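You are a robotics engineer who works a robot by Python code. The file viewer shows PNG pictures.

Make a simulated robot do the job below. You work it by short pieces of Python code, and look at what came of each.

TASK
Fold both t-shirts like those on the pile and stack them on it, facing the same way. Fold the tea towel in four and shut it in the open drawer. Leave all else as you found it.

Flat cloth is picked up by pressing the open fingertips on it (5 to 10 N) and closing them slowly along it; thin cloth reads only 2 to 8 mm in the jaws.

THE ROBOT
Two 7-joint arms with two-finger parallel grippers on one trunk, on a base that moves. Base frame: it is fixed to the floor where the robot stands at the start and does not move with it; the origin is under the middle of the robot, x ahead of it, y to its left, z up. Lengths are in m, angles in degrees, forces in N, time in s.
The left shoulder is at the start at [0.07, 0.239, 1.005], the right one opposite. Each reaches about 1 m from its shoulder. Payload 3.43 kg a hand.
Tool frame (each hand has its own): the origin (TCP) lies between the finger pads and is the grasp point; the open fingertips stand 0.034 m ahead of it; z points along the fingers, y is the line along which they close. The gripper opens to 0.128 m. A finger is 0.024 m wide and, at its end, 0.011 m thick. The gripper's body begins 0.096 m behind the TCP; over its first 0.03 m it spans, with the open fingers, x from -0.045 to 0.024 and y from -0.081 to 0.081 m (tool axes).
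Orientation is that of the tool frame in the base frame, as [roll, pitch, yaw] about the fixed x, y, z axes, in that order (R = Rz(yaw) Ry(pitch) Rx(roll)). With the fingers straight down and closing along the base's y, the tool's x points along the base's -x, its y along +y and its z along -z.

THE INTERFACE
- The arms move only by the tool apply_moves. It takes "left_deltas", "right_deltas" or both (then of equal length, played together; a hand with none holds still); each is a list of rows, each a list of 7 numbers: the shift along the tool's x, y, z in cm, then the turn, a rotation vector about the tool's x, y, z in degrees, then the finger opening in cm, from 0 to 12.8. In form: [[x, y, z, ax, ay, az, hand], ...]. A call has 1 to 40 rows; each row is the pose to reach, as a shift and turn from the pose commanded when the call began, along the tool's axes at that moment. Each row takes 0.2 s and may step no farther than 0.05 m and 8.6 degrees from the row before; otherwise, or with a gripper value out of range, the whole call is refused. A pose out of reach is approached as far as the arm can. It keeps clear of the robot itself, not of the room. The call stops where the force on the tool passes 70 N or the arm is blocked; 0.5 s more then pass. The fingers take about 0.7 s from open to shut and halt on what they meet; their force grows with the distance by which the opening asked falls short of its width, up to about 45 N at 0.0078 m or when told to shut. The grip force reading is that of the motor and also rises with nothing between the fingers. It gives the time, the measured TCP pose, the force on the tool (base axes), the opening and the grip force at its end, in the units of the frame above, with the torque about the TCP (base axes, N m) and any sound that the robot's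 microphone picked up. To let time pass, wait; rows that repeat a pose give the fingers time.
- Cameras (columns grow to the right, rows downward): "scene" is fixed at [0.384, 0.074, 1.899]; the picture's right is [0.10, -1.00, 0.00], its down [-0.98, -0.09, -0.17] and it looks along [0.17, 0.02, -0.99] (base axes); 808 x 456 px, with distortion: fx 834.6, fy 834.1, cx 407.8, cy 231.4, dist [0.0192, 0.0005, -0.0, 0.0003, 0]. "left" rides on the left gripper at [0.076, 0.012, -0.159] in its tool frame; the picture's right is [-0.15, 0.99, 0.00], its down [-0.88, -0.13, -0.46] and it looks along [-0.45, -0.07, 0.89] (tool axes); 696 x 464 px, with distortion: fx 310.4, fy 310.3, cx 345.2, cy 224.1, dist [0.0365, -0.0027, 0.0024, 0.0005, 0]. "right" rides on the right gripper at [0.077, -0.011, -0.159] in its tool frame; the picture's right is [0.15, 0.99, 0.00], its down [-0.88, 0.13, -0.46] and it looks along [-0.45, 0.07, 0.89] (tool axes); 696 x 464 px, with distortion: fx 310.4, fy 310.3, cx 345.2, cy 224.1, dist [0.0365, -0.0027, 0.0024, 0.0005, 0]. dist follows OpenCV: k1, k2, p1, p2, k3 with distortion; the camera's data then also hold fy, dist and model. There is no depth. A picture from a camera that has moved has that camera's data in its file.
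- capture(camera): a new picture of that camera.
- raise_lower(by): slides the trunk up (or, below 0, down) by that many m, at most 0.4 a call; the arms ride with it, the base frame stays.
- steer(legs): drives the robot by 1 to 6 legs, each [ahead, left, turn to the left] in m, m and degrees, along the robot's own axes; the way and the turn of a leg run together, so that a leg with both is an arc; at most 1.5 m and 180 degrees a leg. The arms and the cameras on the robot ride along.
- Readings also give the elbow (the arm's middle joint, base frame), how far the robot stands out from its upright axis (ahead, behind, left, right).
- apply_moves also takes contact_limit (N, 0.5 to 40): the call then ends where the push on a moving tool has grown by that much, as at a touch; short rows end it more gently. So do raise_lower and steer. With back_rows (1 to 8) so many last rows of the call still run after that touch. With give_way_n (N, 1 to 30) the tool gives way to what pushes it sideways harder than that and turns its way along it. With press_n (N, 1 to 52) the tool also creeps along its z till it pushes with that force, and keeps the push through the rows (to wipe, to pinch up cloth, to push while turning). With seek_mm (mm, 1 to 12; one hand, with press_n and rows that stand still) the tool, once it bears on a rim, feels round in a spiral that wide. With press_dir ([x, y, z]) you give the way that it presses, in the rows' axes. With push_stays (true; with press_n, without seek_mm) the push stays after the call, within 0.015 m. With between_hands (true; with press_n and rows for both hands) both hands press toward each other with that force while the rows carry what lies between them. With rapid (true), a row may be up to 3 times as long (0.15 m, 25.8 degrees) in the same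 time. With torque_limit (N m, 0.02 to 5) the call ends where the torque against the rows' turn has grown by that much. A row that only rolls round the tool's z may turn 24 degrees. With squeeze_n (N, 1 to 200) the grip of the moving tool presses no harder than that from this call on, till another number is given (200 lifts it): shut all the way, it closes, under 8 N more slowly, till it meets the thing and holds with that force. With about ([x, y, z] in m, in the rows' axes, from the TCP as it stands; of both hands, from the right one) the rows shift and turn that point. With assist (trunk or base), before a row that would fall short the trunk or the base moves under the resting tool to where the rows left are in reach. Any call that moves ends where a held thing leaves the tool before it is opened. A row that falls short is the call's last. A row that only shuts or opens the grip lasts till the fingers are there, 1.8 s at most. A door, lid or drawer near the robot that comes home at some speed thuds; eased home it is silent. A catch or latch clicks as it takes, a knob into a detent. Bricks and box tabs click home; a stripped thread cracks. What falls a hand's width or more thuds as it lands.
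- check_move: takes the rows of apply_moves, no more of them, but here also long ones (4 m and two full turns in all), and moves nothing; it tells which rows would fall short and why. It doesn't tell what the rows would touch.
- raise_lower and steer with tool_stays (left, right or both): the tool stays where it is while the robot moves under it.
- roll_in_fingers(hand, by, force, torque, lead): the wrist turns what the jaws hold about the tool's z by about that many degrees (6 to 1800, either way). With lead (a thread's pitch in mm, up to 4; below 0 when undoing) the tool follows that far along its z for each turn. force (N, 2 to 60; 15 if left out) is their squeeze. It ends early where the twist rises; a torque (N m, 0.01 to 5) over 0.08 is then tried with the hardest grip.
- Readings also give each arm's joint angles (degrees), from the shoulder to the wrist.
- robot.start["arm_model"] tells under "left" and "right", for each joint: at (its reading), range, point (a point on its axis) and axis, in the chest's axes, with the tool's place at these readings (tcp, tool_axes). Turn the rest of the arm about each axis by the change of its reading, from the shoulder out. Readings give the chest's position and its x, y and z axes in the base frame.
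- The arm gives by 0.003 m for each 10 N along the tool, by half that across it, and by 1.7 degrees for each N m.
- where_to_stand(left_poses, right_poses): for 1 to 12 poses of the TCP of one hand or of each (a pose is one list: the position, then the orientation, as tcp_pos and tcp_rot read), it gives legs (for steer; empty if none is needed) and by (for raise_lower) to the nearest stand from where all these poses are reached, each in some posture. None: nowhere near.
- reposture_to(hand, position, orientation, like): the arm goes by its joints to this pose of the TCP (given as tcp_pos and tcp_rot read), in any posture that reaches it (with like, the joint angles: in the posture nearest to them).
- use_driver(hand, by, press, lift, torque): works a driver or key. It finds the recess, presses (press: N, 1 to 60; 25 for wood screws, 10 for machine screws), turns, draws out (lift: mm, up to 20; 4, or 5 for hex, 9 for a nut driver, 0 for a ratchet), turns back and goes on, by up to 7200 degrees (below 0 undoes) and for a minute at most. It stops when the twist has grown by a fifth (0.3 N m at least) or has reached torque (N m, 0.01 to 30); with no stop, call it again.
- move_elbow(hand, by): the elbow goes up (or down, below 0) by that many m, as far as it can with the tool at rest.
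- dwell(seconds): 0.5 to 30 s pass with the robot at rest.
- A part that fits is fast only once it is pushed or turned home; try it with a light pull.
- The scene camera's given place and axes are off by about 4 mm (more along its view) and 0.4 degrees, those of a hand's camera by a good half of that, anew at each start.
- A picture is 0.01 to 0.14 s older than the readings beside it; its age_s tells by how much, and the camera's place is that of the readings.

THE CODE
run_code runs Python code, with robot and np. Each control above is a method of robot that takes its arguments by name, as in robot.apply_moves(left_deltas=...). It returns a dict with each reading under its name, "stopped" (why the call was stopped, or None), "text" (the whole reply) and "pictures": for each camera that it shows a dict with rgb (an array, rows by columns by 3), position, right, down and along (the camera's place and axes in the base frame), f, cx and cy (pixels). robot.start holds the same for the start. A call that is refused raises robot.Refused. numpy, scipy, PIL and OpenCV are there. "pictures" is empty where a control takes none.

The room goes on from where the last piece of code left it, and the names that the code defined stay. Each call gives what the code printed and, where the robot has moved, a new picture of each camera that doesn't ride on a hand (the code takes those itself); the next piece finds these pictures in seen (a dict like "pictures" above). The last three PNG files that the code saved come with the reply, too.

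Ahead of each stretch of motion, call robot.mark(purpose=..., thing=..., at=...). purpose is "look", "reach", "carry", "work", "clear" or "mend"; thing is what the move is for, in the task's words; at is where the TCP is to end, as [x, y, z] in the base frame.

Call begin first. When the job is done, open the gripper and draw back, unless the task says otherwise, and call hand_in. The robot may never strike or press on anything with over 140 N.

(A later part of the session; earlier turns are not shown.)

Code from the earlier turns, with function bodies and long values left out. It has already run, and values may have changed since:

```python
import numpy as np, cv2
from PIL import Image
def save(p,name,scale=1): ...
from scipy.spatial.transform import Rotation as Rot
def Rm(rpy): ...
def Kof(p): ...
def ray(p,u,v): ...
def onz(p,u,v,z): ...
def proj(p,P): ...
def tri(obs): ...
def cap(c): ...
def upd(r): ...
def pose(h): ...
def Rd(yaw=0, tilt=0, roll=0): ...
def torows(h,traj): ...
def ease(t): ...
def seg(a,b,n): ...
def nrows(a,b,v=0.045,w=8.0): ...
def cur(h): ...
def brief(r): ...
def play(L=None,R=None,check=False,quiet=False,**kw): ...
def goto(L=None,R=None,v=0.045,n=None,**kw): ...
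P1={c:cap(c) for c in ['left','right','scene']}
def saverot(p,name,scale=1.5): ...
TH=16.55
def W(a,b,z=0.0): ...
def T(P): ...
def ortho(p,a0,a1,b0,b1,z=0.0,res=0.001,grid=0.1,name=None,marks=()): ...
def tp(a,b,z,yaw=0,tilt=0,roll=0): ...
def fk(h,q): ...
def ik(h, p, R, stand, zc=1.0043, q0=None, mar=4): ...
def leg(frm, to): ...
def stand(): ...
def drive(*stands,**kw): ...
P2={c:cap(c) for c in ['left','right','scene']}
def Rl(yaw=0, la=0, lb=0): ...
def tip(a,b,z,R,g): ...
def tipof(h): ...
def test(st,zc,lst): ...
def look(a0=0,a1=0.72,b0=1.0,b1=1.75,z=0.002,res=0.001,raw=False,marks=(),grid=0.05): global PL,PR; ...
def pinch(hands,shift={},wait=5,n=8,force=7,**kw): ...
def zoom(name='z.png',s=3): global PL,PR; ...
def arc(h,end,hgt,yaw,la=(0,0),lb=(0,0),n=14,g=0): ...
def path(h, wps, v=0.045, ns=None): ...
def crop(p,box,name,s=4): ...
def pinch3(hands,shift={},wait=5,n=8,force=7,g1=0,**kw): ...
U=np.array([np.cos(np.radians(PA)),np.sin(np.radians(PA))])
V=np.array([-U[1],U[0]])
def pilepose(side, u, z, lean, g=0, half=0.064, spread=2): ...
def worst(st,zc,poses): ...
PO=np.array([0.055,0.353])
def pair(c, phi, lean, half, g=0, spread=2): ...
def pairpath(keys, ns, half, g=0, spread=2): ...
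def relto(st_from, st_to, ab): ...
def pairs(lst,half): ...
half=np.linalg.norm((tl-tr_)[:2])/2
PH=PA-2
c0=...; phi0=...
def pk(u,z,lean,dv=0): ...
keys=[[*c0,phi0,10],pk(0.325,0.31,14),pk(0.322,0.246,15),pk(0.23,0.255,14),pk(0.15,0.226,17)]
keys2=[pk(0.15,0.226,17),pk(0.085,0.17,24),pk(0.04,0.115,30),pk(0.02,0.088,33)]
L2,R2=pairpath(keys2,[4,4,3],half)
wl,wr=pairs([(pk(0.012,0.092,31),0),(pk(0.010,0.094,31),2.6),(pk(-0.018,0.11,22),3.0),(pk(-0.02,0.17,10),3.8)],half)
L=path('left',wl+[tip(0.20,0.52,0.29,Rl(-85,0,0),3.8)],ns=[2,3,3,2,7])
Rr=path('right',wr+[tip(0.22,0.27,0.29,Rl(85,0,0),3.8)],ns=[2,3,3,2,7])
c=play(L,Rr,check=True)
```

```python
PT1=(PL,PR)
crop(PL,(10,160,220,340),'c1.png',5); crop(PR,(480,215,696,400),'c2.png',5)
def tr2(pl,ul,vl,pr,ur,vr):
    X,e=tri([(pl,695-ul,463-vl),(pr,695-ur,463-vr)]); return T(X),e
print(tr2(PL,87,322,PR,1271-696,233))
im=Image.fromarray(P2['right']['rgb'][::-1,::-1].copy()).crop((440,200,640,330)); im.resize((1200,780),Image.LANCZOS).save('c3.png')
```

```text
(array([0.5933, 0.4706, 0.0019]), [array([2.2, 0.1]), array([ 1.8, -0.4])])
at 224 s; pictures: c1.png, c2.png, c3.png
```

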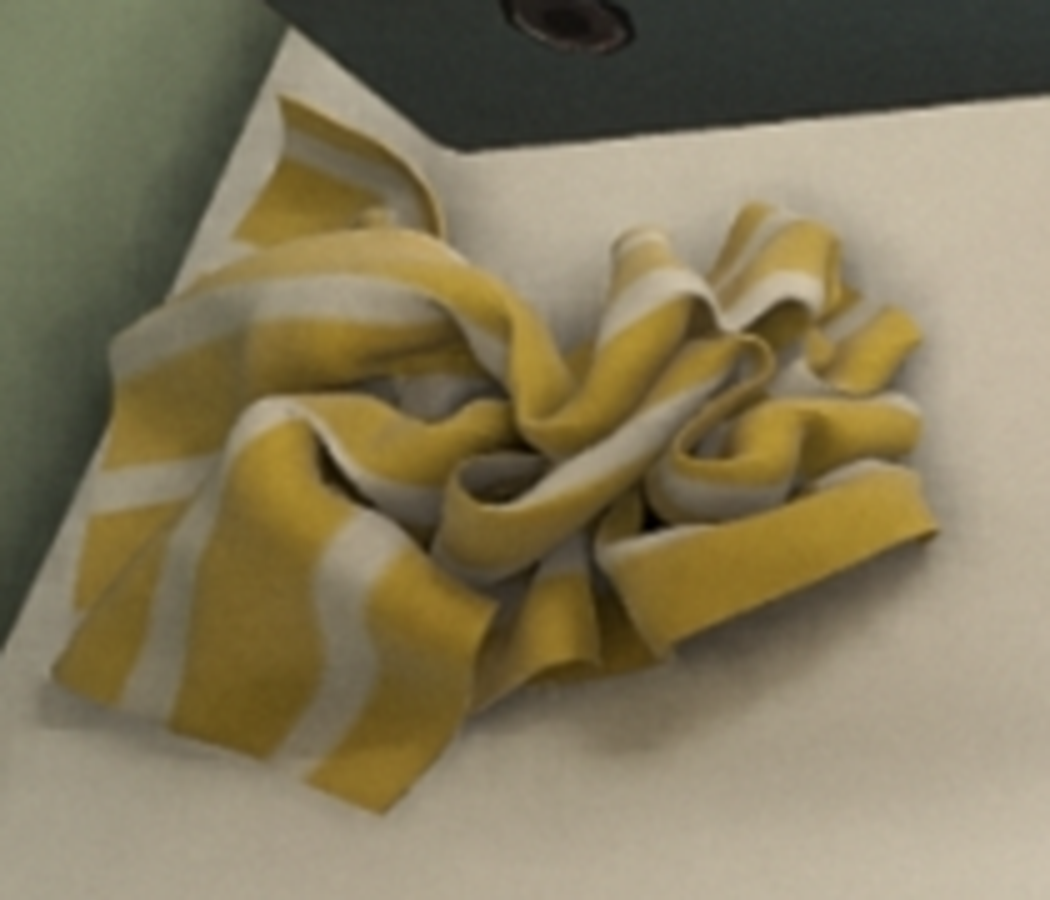

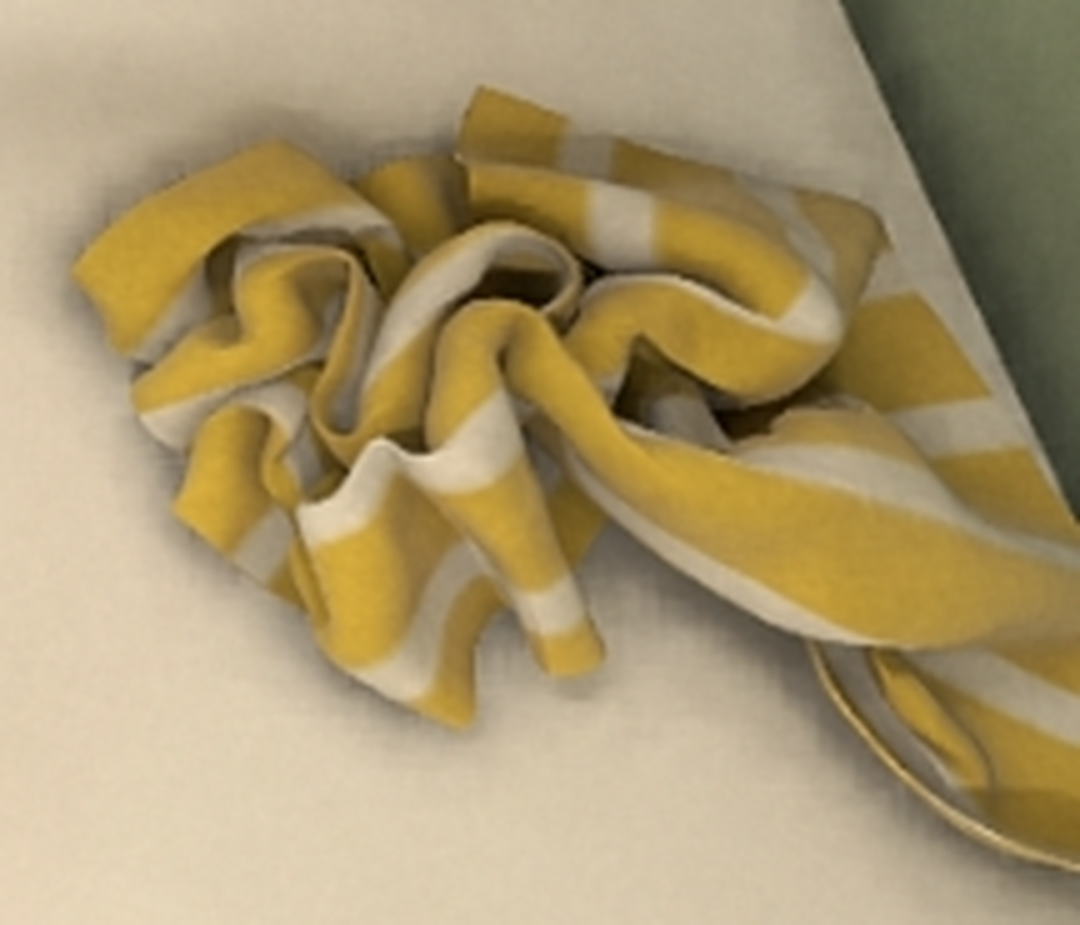

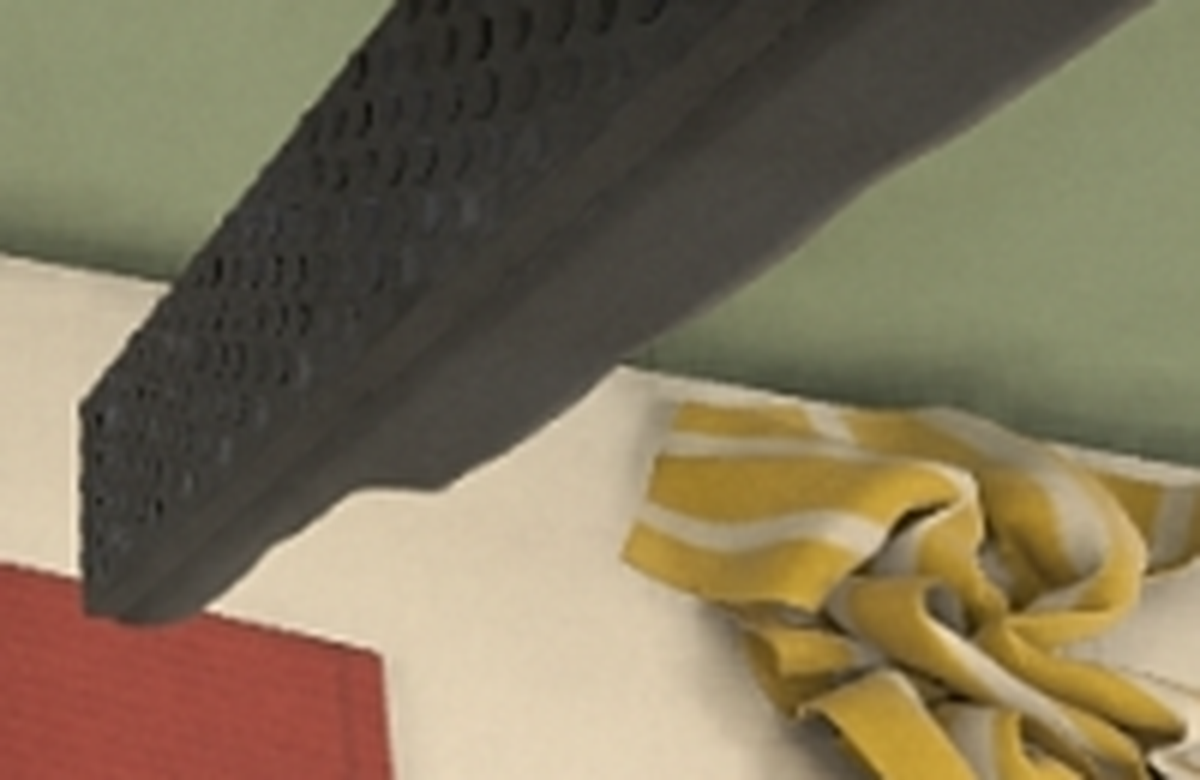

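```python
print('wall foot',T(onz(P1['right'],410/1.5,228/1.5,0)),T(onz(P1['right'],475/1.5,228/1.5,0)))
Ps=cap('scene')
X,e=tri([(Ps,309,418),(PL,695-576,463-379)]); print('led',X,T(X),e)
st=stand(); h=np.radians(st[2]); M=np.array([[np.cos(h),np.sin(h)],[-np.sin(h),np.cos(h)]])
for u,v in [(275,388),(252,450)]: print('col',M@(T(onz(Ps,u,v,X[2]))[:2]-st[:2]))
print('C2',tri([(PL,695-66,463-179),(P2['right'],*proj(P2['right'],W(0.726,0.178,0))[0])]))
X,e=tri([(PL,695-66,463-179),(P2['right'],*proj(P2['right'],W(0.726,0.178,0))[0])]); print(T(X))
poses=[('left',tip(0.62,0.457,0.006,Rl(-10,-10),4)),('right',tip(0.69,0.225,0.02,Rl(0,-25),4)),('left',tip(0.5,0.55,0.3,Rl(-10,-10),4))]
res=[]
for sa in [-0.08,-0.12,-0.16]:
  for sb in [0.68]:
    for hd in [-10,-20,-30,-40]:
        res.append((worst((sa,sb,hd),1.12,poses),sa,sb,hd))
for x in sorted(res): print(x)
```

```text
wall foot [ 0.7265 -0.4072 -0.775 ] [ 0.733  -0.1699 -0.775 ]
led [0.2769 0.2591 0.2675] [-0.4453  0.5769 -0.5075] [array([-3.1,  1.4]), array([1.6, 2.3])]
col [-0.0464 -0.1223]
col [-0.1686 -0.1201]
C2 (array([1.4091, 0.2598, 0.844 ]), [array([ 0.4, -0.1]), array([-0.1, -0.2])])
[0.6402 0.255  0.069 ]
(np.float64(0.0), -0.12, 0.68, -20)
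(np.float64(0.0), -0.12, 0.68, -10)
(np.float64(0.0), -0.08, 0.68, -30)
(np.float64(0.0), -0.08, 0.68, -20)
(np.float64(0.0), -0.08, 0.68, -10)
(np.float64(0.66), -0.16, 0.68, -10)
(np.float64(1.75), -0.16, 0.68, -20)
(np.float64(2.13), -0.12, 0.68, -30)
(np.float64(2.56), -0.08, 0.68, -40)
(np.float64(5.34), -0.16, 0.68, -30)
(np.float64(5.8), -0.12, 0.68, -40)
(np.float64(9.1), -0.16, 0.68, -40)
at 224 s; pictures: none, as the robot has not moved
```

```python
robot.mark(purpose="reach",thing="tea towel, two corners",at=list(map(float,W(0.62,0.46,0.05))))
r=drive((-0.125,0.69,-15))
print(tipof('left'),tipof('right'))
Lt=tip(0.60,0.47,0.10,Rl(-100,0,20),3.6); Rt=tip(0.60,0.24,0.15,Rl(10,-15,0),5)
c=goto(Lt,Rt,check=True)
if 'every row' in c['text']:
    r=goto(Lt,Rt)
    look(a0=0.38,a1=0.76,b0=0.16,b1=0.54,z=0.02,raw=True,res=0.0005,grid=0.02)
```

```text
stopped: None t 226.3 base [0.5486, 0.4611, 2.0] trunk [-0.602, 0.338]
  left [1.0549, 0.5442, 1.0998] [179.8, -0.3, 126.3] F [-0.4, 0.2, -0.6] w 0.0382 gf 0.0 j [111.8, 24.9, -83.6, 106.6, 113.4, -99.1, 29.0] el [0.978, 0.867, 1.274]
  right [1.2013, 0.3406, 1.1003] [-179.8, -0.1, -64.0] F [-1.3, -0.6, -0.1] w 0.0378 gf 0.0 j [109.3, 26.8, -87.3, 82.9, 105.6, -103.0, -55.8] el [1.006, 0.074, 1.254]
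stand [ -0.1273   0.6931 -14.55  ]
[0.3818 0.6287 0.2908] [0.4642 0.3916 0.2913]
every row is in reach
stopped: None t 230.6 base [0.5486, 0.461, 2.0] trunk [-0.602, 0.338]
  left [1.3067, 0.4654, 0.9067] [176.5, 19.7, 96.0] F [0.2, -0.6, 0.2] w 0.0353 gf 0.0 j [87.6, 12.2, -83.5, 63.7, 93.4, -75.9, -34.9] el [1.034, 0.777, 1.11]
  right [1.3673, 0.2319, 0.9579] [-177.4, 14.6, -152.9] F [-0.7, -0.1, 0.3] w 0.0498 gf 0.1 j [97.1, 31.4, -93.1, 65.7, 90.2, -78.8, 9.8] el [1.013, 0.043, 1.17]
at 231 s; pictures: scene, o.png, raw.png
```

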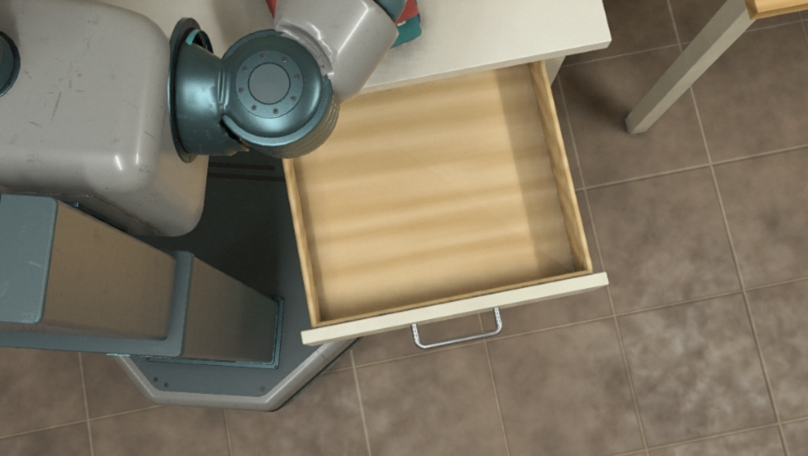

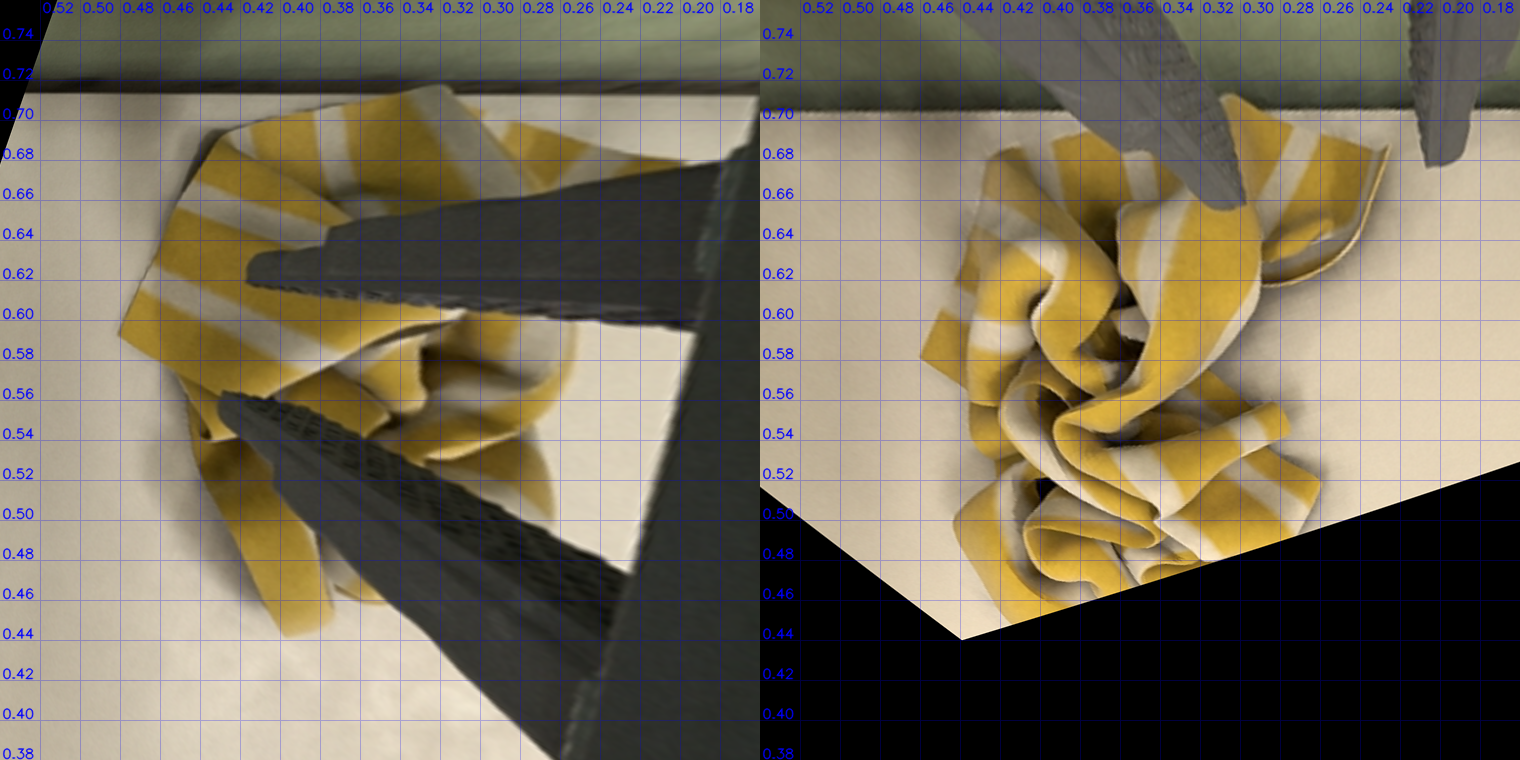

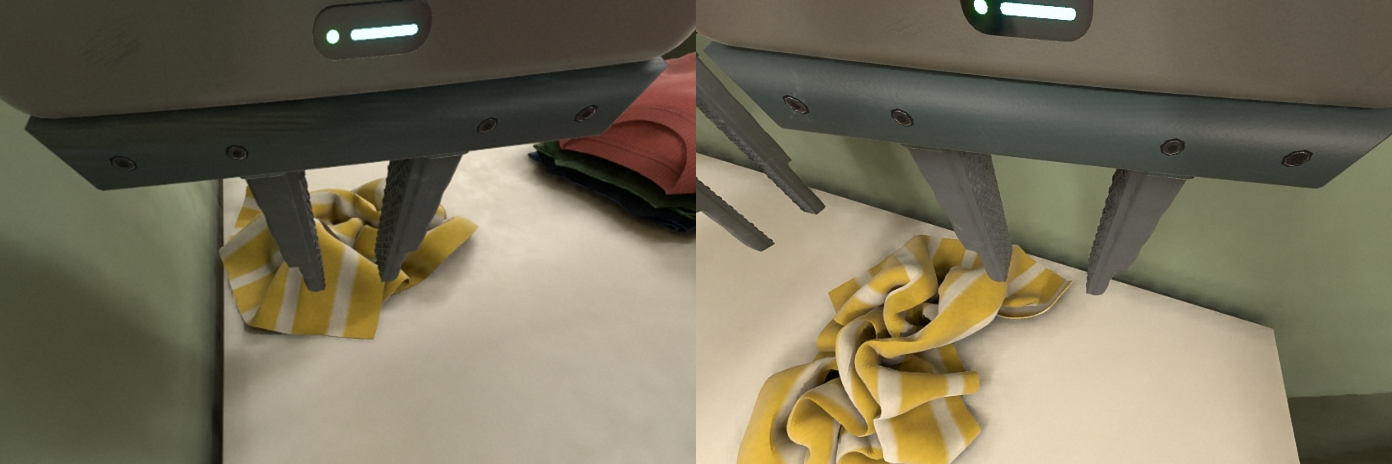

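```python
PT2=(PL,PR)
crop(PR,(260,215,420,345),'c1.png',7); crop(PL,(200,170,420,350),'c2.png',5)
def trif(*obs):
    X,e=tri([(p,695-u,463-v) for p,u,v in obs]); return T(X),np.array(e).ravel()
print('tip',trif((PT1[0],66,179),(PR,1072-696,281)))
print('C1',trif((PT1[0],87,322),(PR,829-696,291),(PL,374,338)))
print(T(PR['position']))
```

```text
tip (array([0.6771, 0.2254, 0.033 ]), array([-0.1, -0. ,  0. ,  0.1]))
C1 (array([0.5887, 0.4724, 0.0042]), array([ 0.5, -0.6, -0.9, -0. , -0.7,  0.8]))
[0.48   0.2153 0.3181]
at 231 s; pictures: c1.png, c2.png
```

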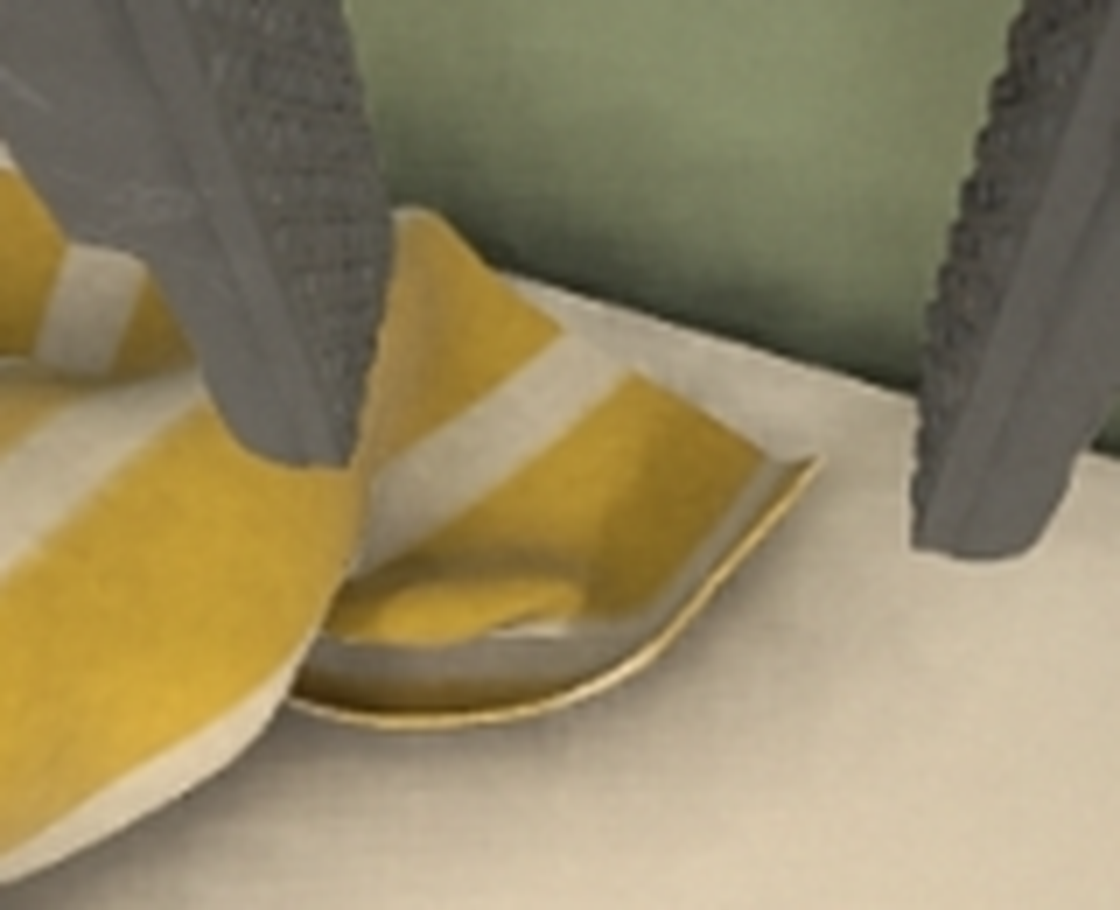

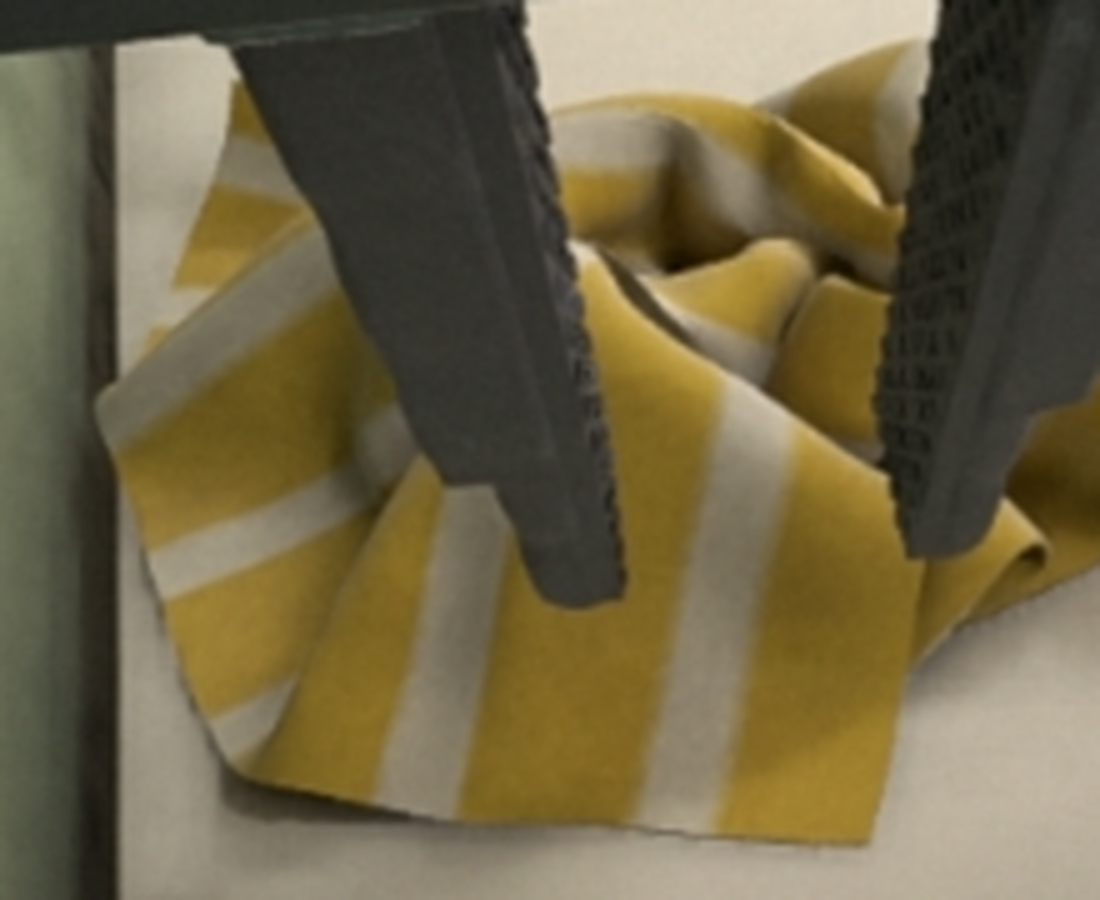

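```python
def Rw(yaw,tilt): return Rd(TH+yaw,tilt)
RL_=Rw(-113.6,12); RR_=Rw(-19,22)
cL=np.array([0.589,0.472])+0.030*np.array([0.916,-0.40])+0.015*np.array([-0.40,-0.916]); print(cL)
Lt=tip(cL[0],cL[1]+0.004,0.03,RL_,3.6); Rt=tip(0.655,0.238,0.05,RR_,3.2)
Lg=tip(cL[0],cL[1],0.009,RL_,3.6); Rg=tip(0.669,0.233,0.013,RR_,3.2)
c=play([Lt,Lg],[Rt,Rg],check=True)
if 'every row' in c['text']:
    r=goto(Lt,Rt,n=6)
    zoom()
```

```text
[0.6105 0.4463]
every row is in reach
stopped: None t 232.8 base [0.5486, 0.461, 2.0] trunk [-0.602, 0.338]
  left [1.3266, 0.4457, 0.8385] [179.8, 11.9, 82.7] F [-0.8, -0.4, 0.2] w 0.0353 gf 0.1 j [84.8, -1.8, -85.4, 37.3, 93.2, -82.4, -61.0] el [1.038, 0.672, 1.086]
  right [1.4152, 0.2482, 0.8559] [179.9, 22.2, 177.1] F [-0.8, 0.0, 0.6] w 0.0338 gf 0.0 j [89.6, 25.8, -97.1, 60.5, 78.0, -66.4, 43.3] el [1.031, 0.081, 1.115]
at 233 s; pictures: scene, z.png
```

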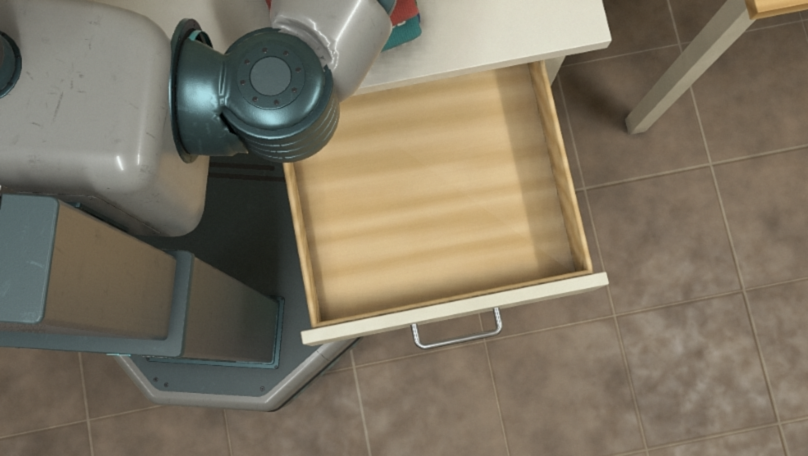

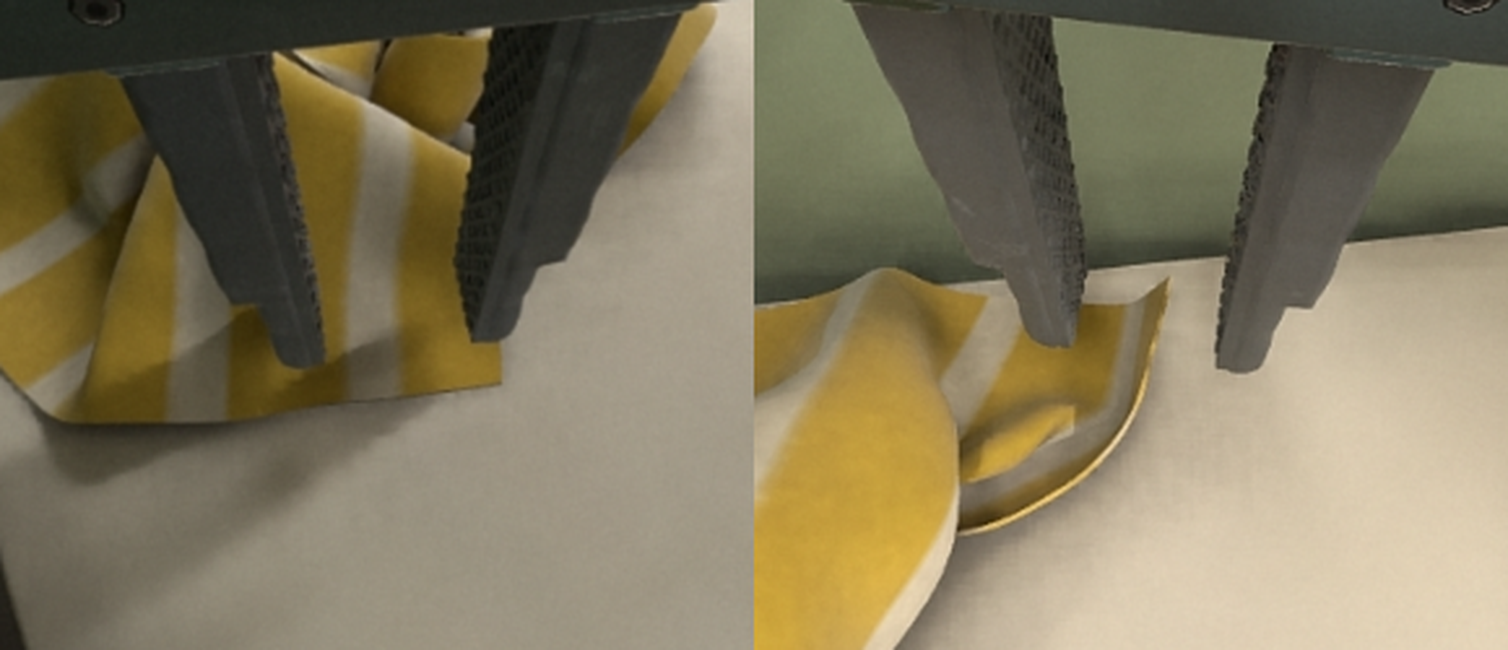

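```python
Rg=tip(0.669,0.232,0.013,RR_,3.2)
L=path('left',[Lg,Lg],ns=[3,4]); Rr=path('right',[Rg,(Rg[0],Rg[1],0)],ns=[3,4])
r=play(L,Rr)
r=pinch(['left'],{},wait=4,n=9,press_dir=list(map(float,RL_.T@np.array([0,0,-1.]))))
zoom()
```

```text
stopped: None t 235.7 base [0.5486, 0.461, 2.0] trunk [-0.602, 0.338]
  left [1.3267, 0.4416, 0.8175] [-179.6, 12.0, 83.4] F [-1.0, -0.6, 1.0] w 0.0353 gf 0.0 j [83.2, -3.5, -85.2, 33.9, 92.5, -81.6, -62.4] el [1.035, 0.659, 1.074]
  right [1.4305, 0.2459, 0.8199] [180.0, 21.9, 177.7] F [-1.3, -0.6, -0.1] w 0.0019 gf 30.5 j [86.2, 22.9, -96.1, 53.0, 78.0, -63.8, 38.4] el [1.037, 0.101, 1.091]
stopped: None t 244.2 base [0.5486, 0.461, 2.0] trunk [-0.602, 0.338]
  left [1.3266, 0.4417, 0.8174] [-179.9, 12.1, 83.2] F [-0.3, -1.3, 6.3] w 0.0023 gf 13.7 j [83.0, -3.2, -84.7, 34.5, 91.9, -81.5, -62.2] el [1.036, 0.661, 1.073]
  right [1.4308, 0.2462, 0.82] [180.0, 21.9, 177.8] F [-1.0, -0.1, -0.5] w 0.0019 gf 30.9 j [86.1, 22.8, -96.1, 52.7, 78.1, -63.8, 38.2] el [1.037, 0.103, 1.091]
left tip [0.6101 0.4463 0.0092]
at 244 s; pictures: scene, z.png
```

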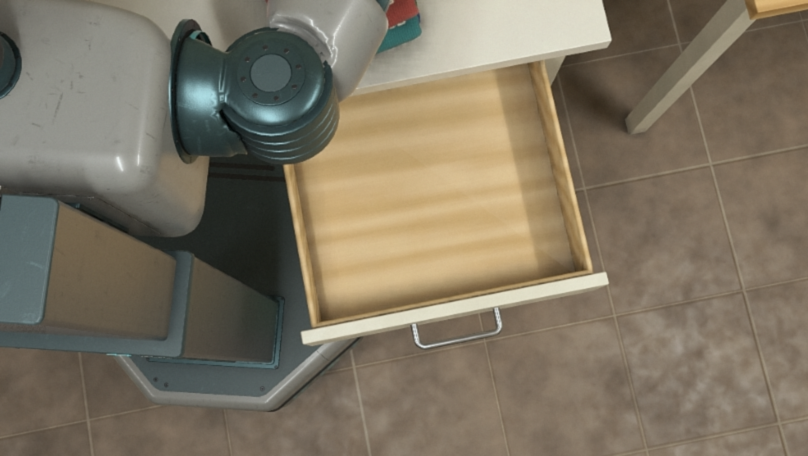

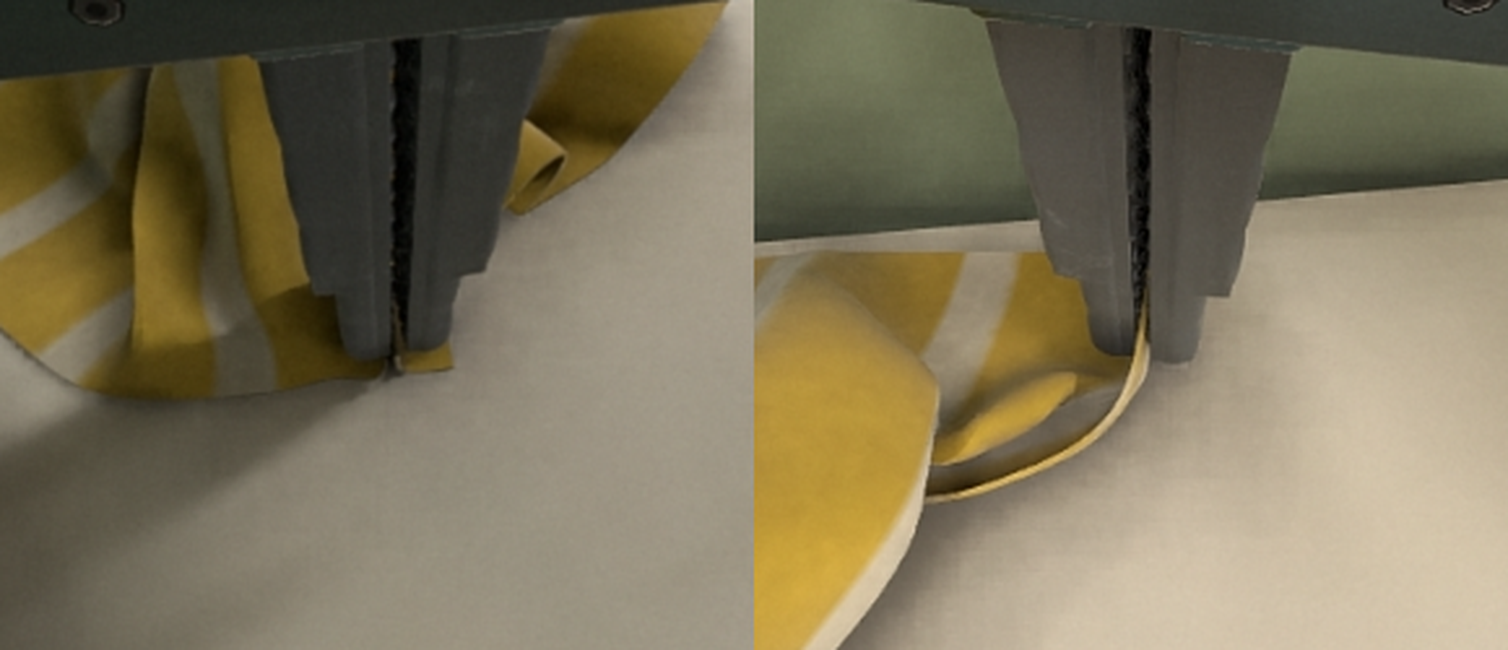

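```python
def towel(c,phi,half,tl=-25,lr=35,la=0,g=0):
    Vv=np.array([-np.sin(np.radians(phi)),np.cos(np.radians(phi))]); Rz=Rot.from_euler('z',phi,degrees=True).as_matrix()
    l=np.array(c[:2])+half*Vv; r_=np.array(c[:2])-half*Vv
    return tip(l[0],l[1],c[2],Rz@Rw(-180,tl),g),tip(r_[0],r_[1],c[2],Rz@Rl(90,la,-lr),g)
l1,r1=towel([0.57,0.44,0.33],-14.5,0.135,tl=-25,lr=30,la=-10)
l0=tip(0.612,0.47,0.09,Rw(-130,0),0); r0=tip(0.645,0.245,0.09,Rl(5,-18,-2),0)
L=path('left',[l0,l1],ns=[4,11]); Rr=path('right',[r0,r1],ns=[4,11])
c=play(L,Rr,check=True)
if 'every row' in c['text']:
    robot.mark(purpose="work",thing="tea towel, spread out",at=list(map(float,l1[0])))
    r=play(L,Rr)
    look(a0=0.2,a1=0.76,b0=0.1,b1=0.8,z=0.02,raw=True)
```

```text
every row is in reach
stopped: None t 247.8 base [0.5486, 0.4611, 2.0] trunk [-0.602, 0.338]
  left [1.2689, 0.5517, 1.1324] [179.8, -24.9, 2.0] F [1.4, 0.9, -0.6] w 0.0023 gf 14.5 j [109.5, 19.8, -84.7, 83.6, 84.3, -92.6, -116.5] el [0.996, 0.831, 1.262]
  right [1.2887, 0.2664, 1.1338] [-168.9, 29.9, -85.0] F [-0.6, 0.8, -0.1] w 0.0019 gf 31.0 j [102.1, 38.7, -75.7, 71.3, 110.8, -87.5, -52.5] el [0.979, -0.007, 1.202]
at 248 s; pictures: scene, o.png, raw.png
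```

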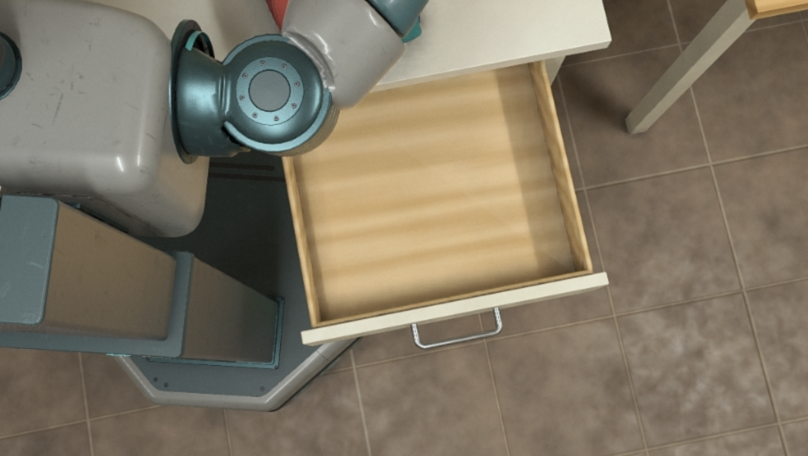

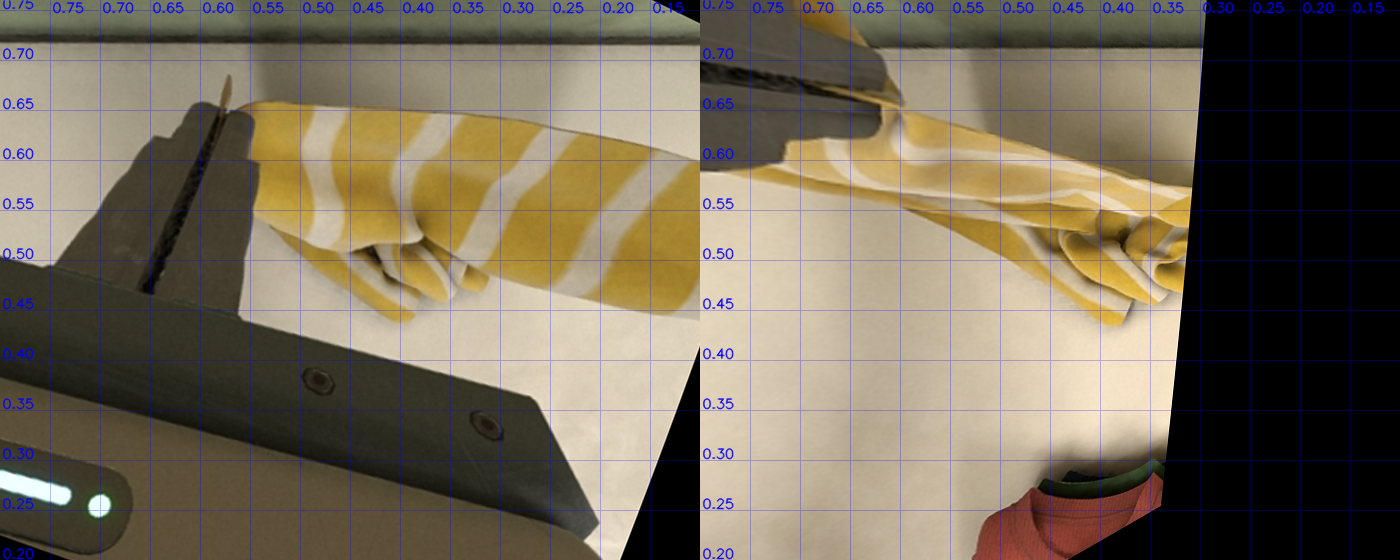

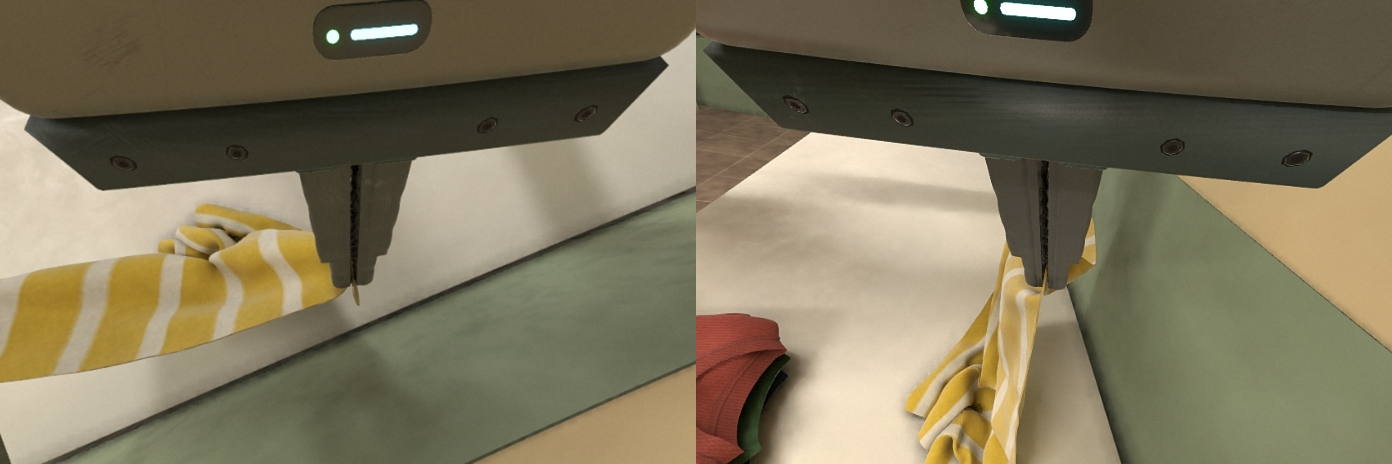

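```python
r=upd(robot.raise_lower(by=0.30)); brief(r)
print(tipof('left'),tipof('right'))
look(a0=0.2,a1=0.76,b0=0.1,b1=0.8,z=0.02,raw=True)
```

```text
stopped: None t 253.0 base [0.5486, 0.461, 2.0] trunk [-0.902, 0.038]
  left [1.2686, 0.5522, 1.4316] [179.9, -24.9, 2.0] F [1.5, 1.2, -1.0] w 0.0023 gf 14.5 j [110.0, 19.9, -85.6, 83.8, 84.9, -92.1, -116.2] el [0.995, 0.832, 1.564]
  right [1.288, 0.265, 1.4328] [-168.9, 29.9, -85.1] F [-0.4, 1.1, 0.0] w 0.0019 gf 30.5 j [102.7, 39.2, -77.1, 71.8, 111.6, -86.7, -52.5] el [0.977, -0.009, 1.505]
[0.6027 0.5716 0.6258] [0.5354 0.3094 0.6289]
at 253 s; pictures: scene, o.png, raw.png
```

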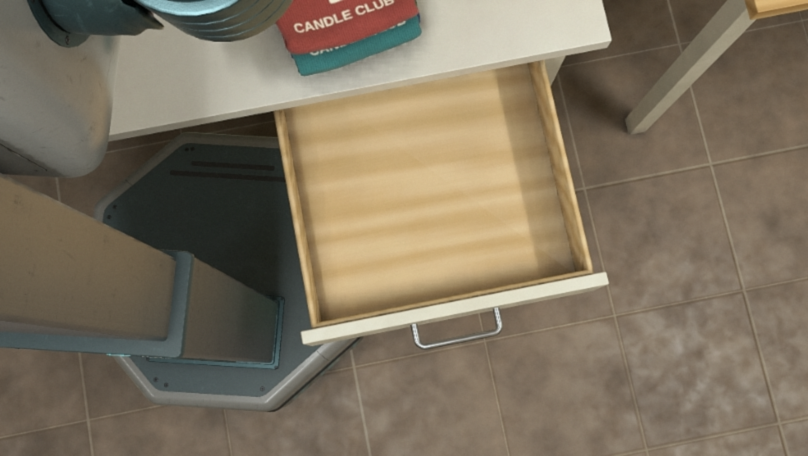

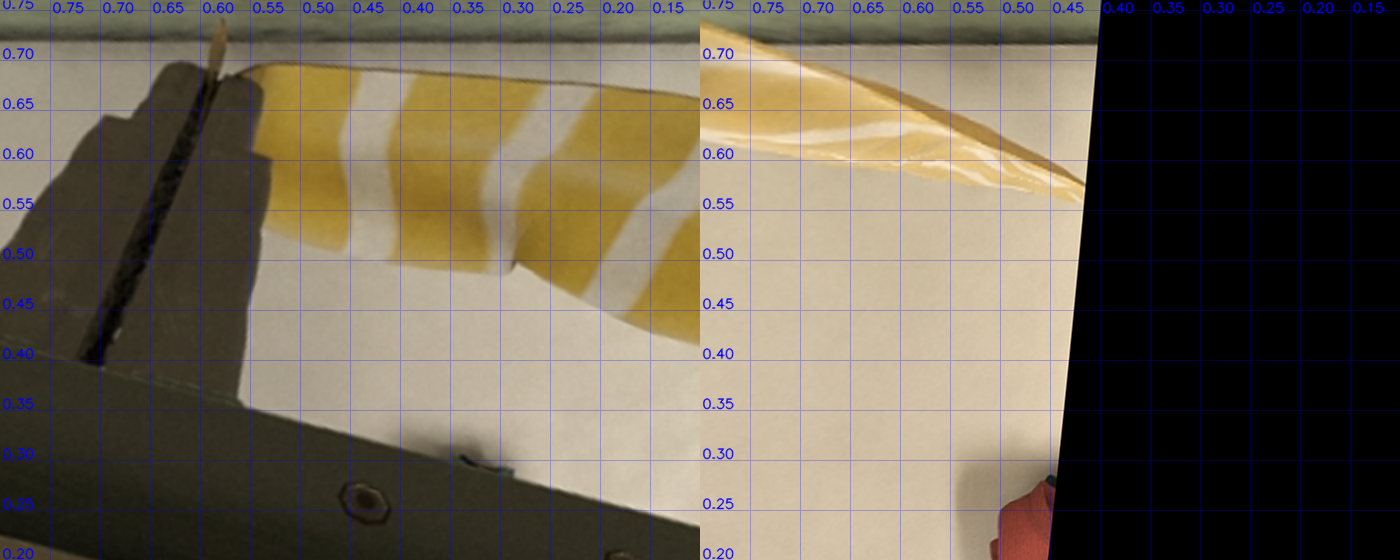

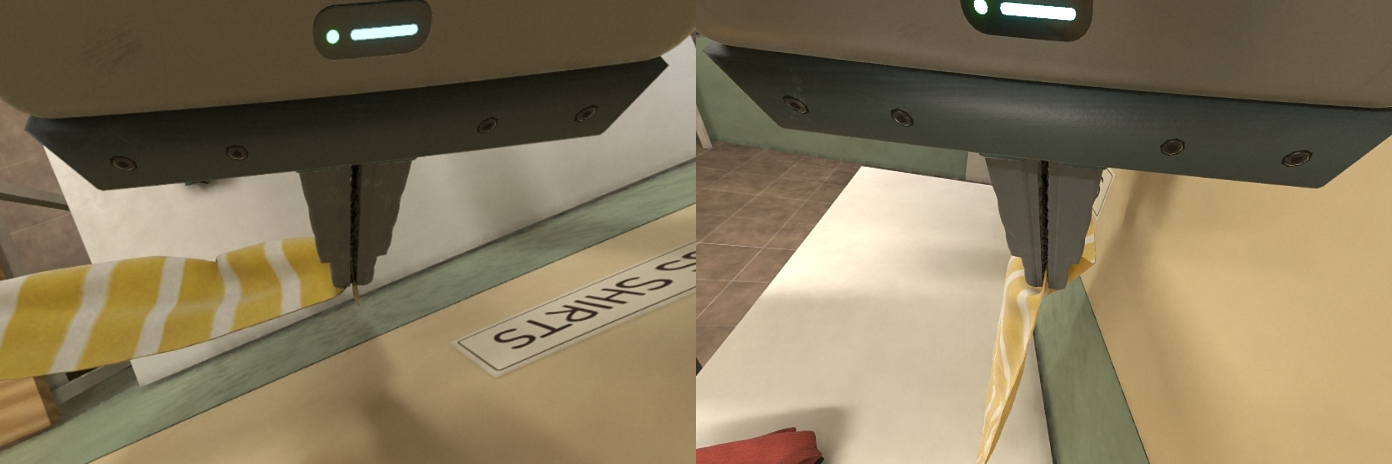

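```python
robot.mark(purpose="carry",thing="tea towel",at=list(map(float,W(0.06,1.15,0.66))))
r=drive((-0.15,0.95,-5),(-0.34,1.02,0))
print(tipof('left'),tipof('right'))
look(a0=0.0,a1=0.76,b0=0.6,b1=1.4,z=0.02,raw=True)
l1,r1=towel([0.05,1.0,0.615],0,0.141,tl=0,lr=15,la=0)
goto(l1,r1,v=0.035,check=True)
```

```text
stopped: None t 257.1 base [0.2511, 0.7153, 16.6] trunk [-0.9, 0.04]
  left [0.9291, 0.9839, 1.4314] [-179.8, -24.8, 16.4] F [1.0, 0.8, -0.9] w 0.0023 gf 13.8 j [110.1, 19.7, -85.6, 83.6, 84.9, -92.3, -116.4] el [0.592, 1.184, 1.565]
  right [1.0198, 0.7118, 1.4323] [-169.1, 29.9, -70.6] F [-0.2, 1.1, 0.3] w 0.0019 gf 30.1 j [102.8, 39.1, -77.1, 71.6, 111.6, -86.8, -52.5] el [0.785, 0.368, 1.505]
stand [-0.34    1.0215  0.05  ]
[0.4007 1.0859 0.6255] [0.4014 0.8161 0.6284]
every row is in reach
at 258 s; pictures: scene, o.png, raw.png
```

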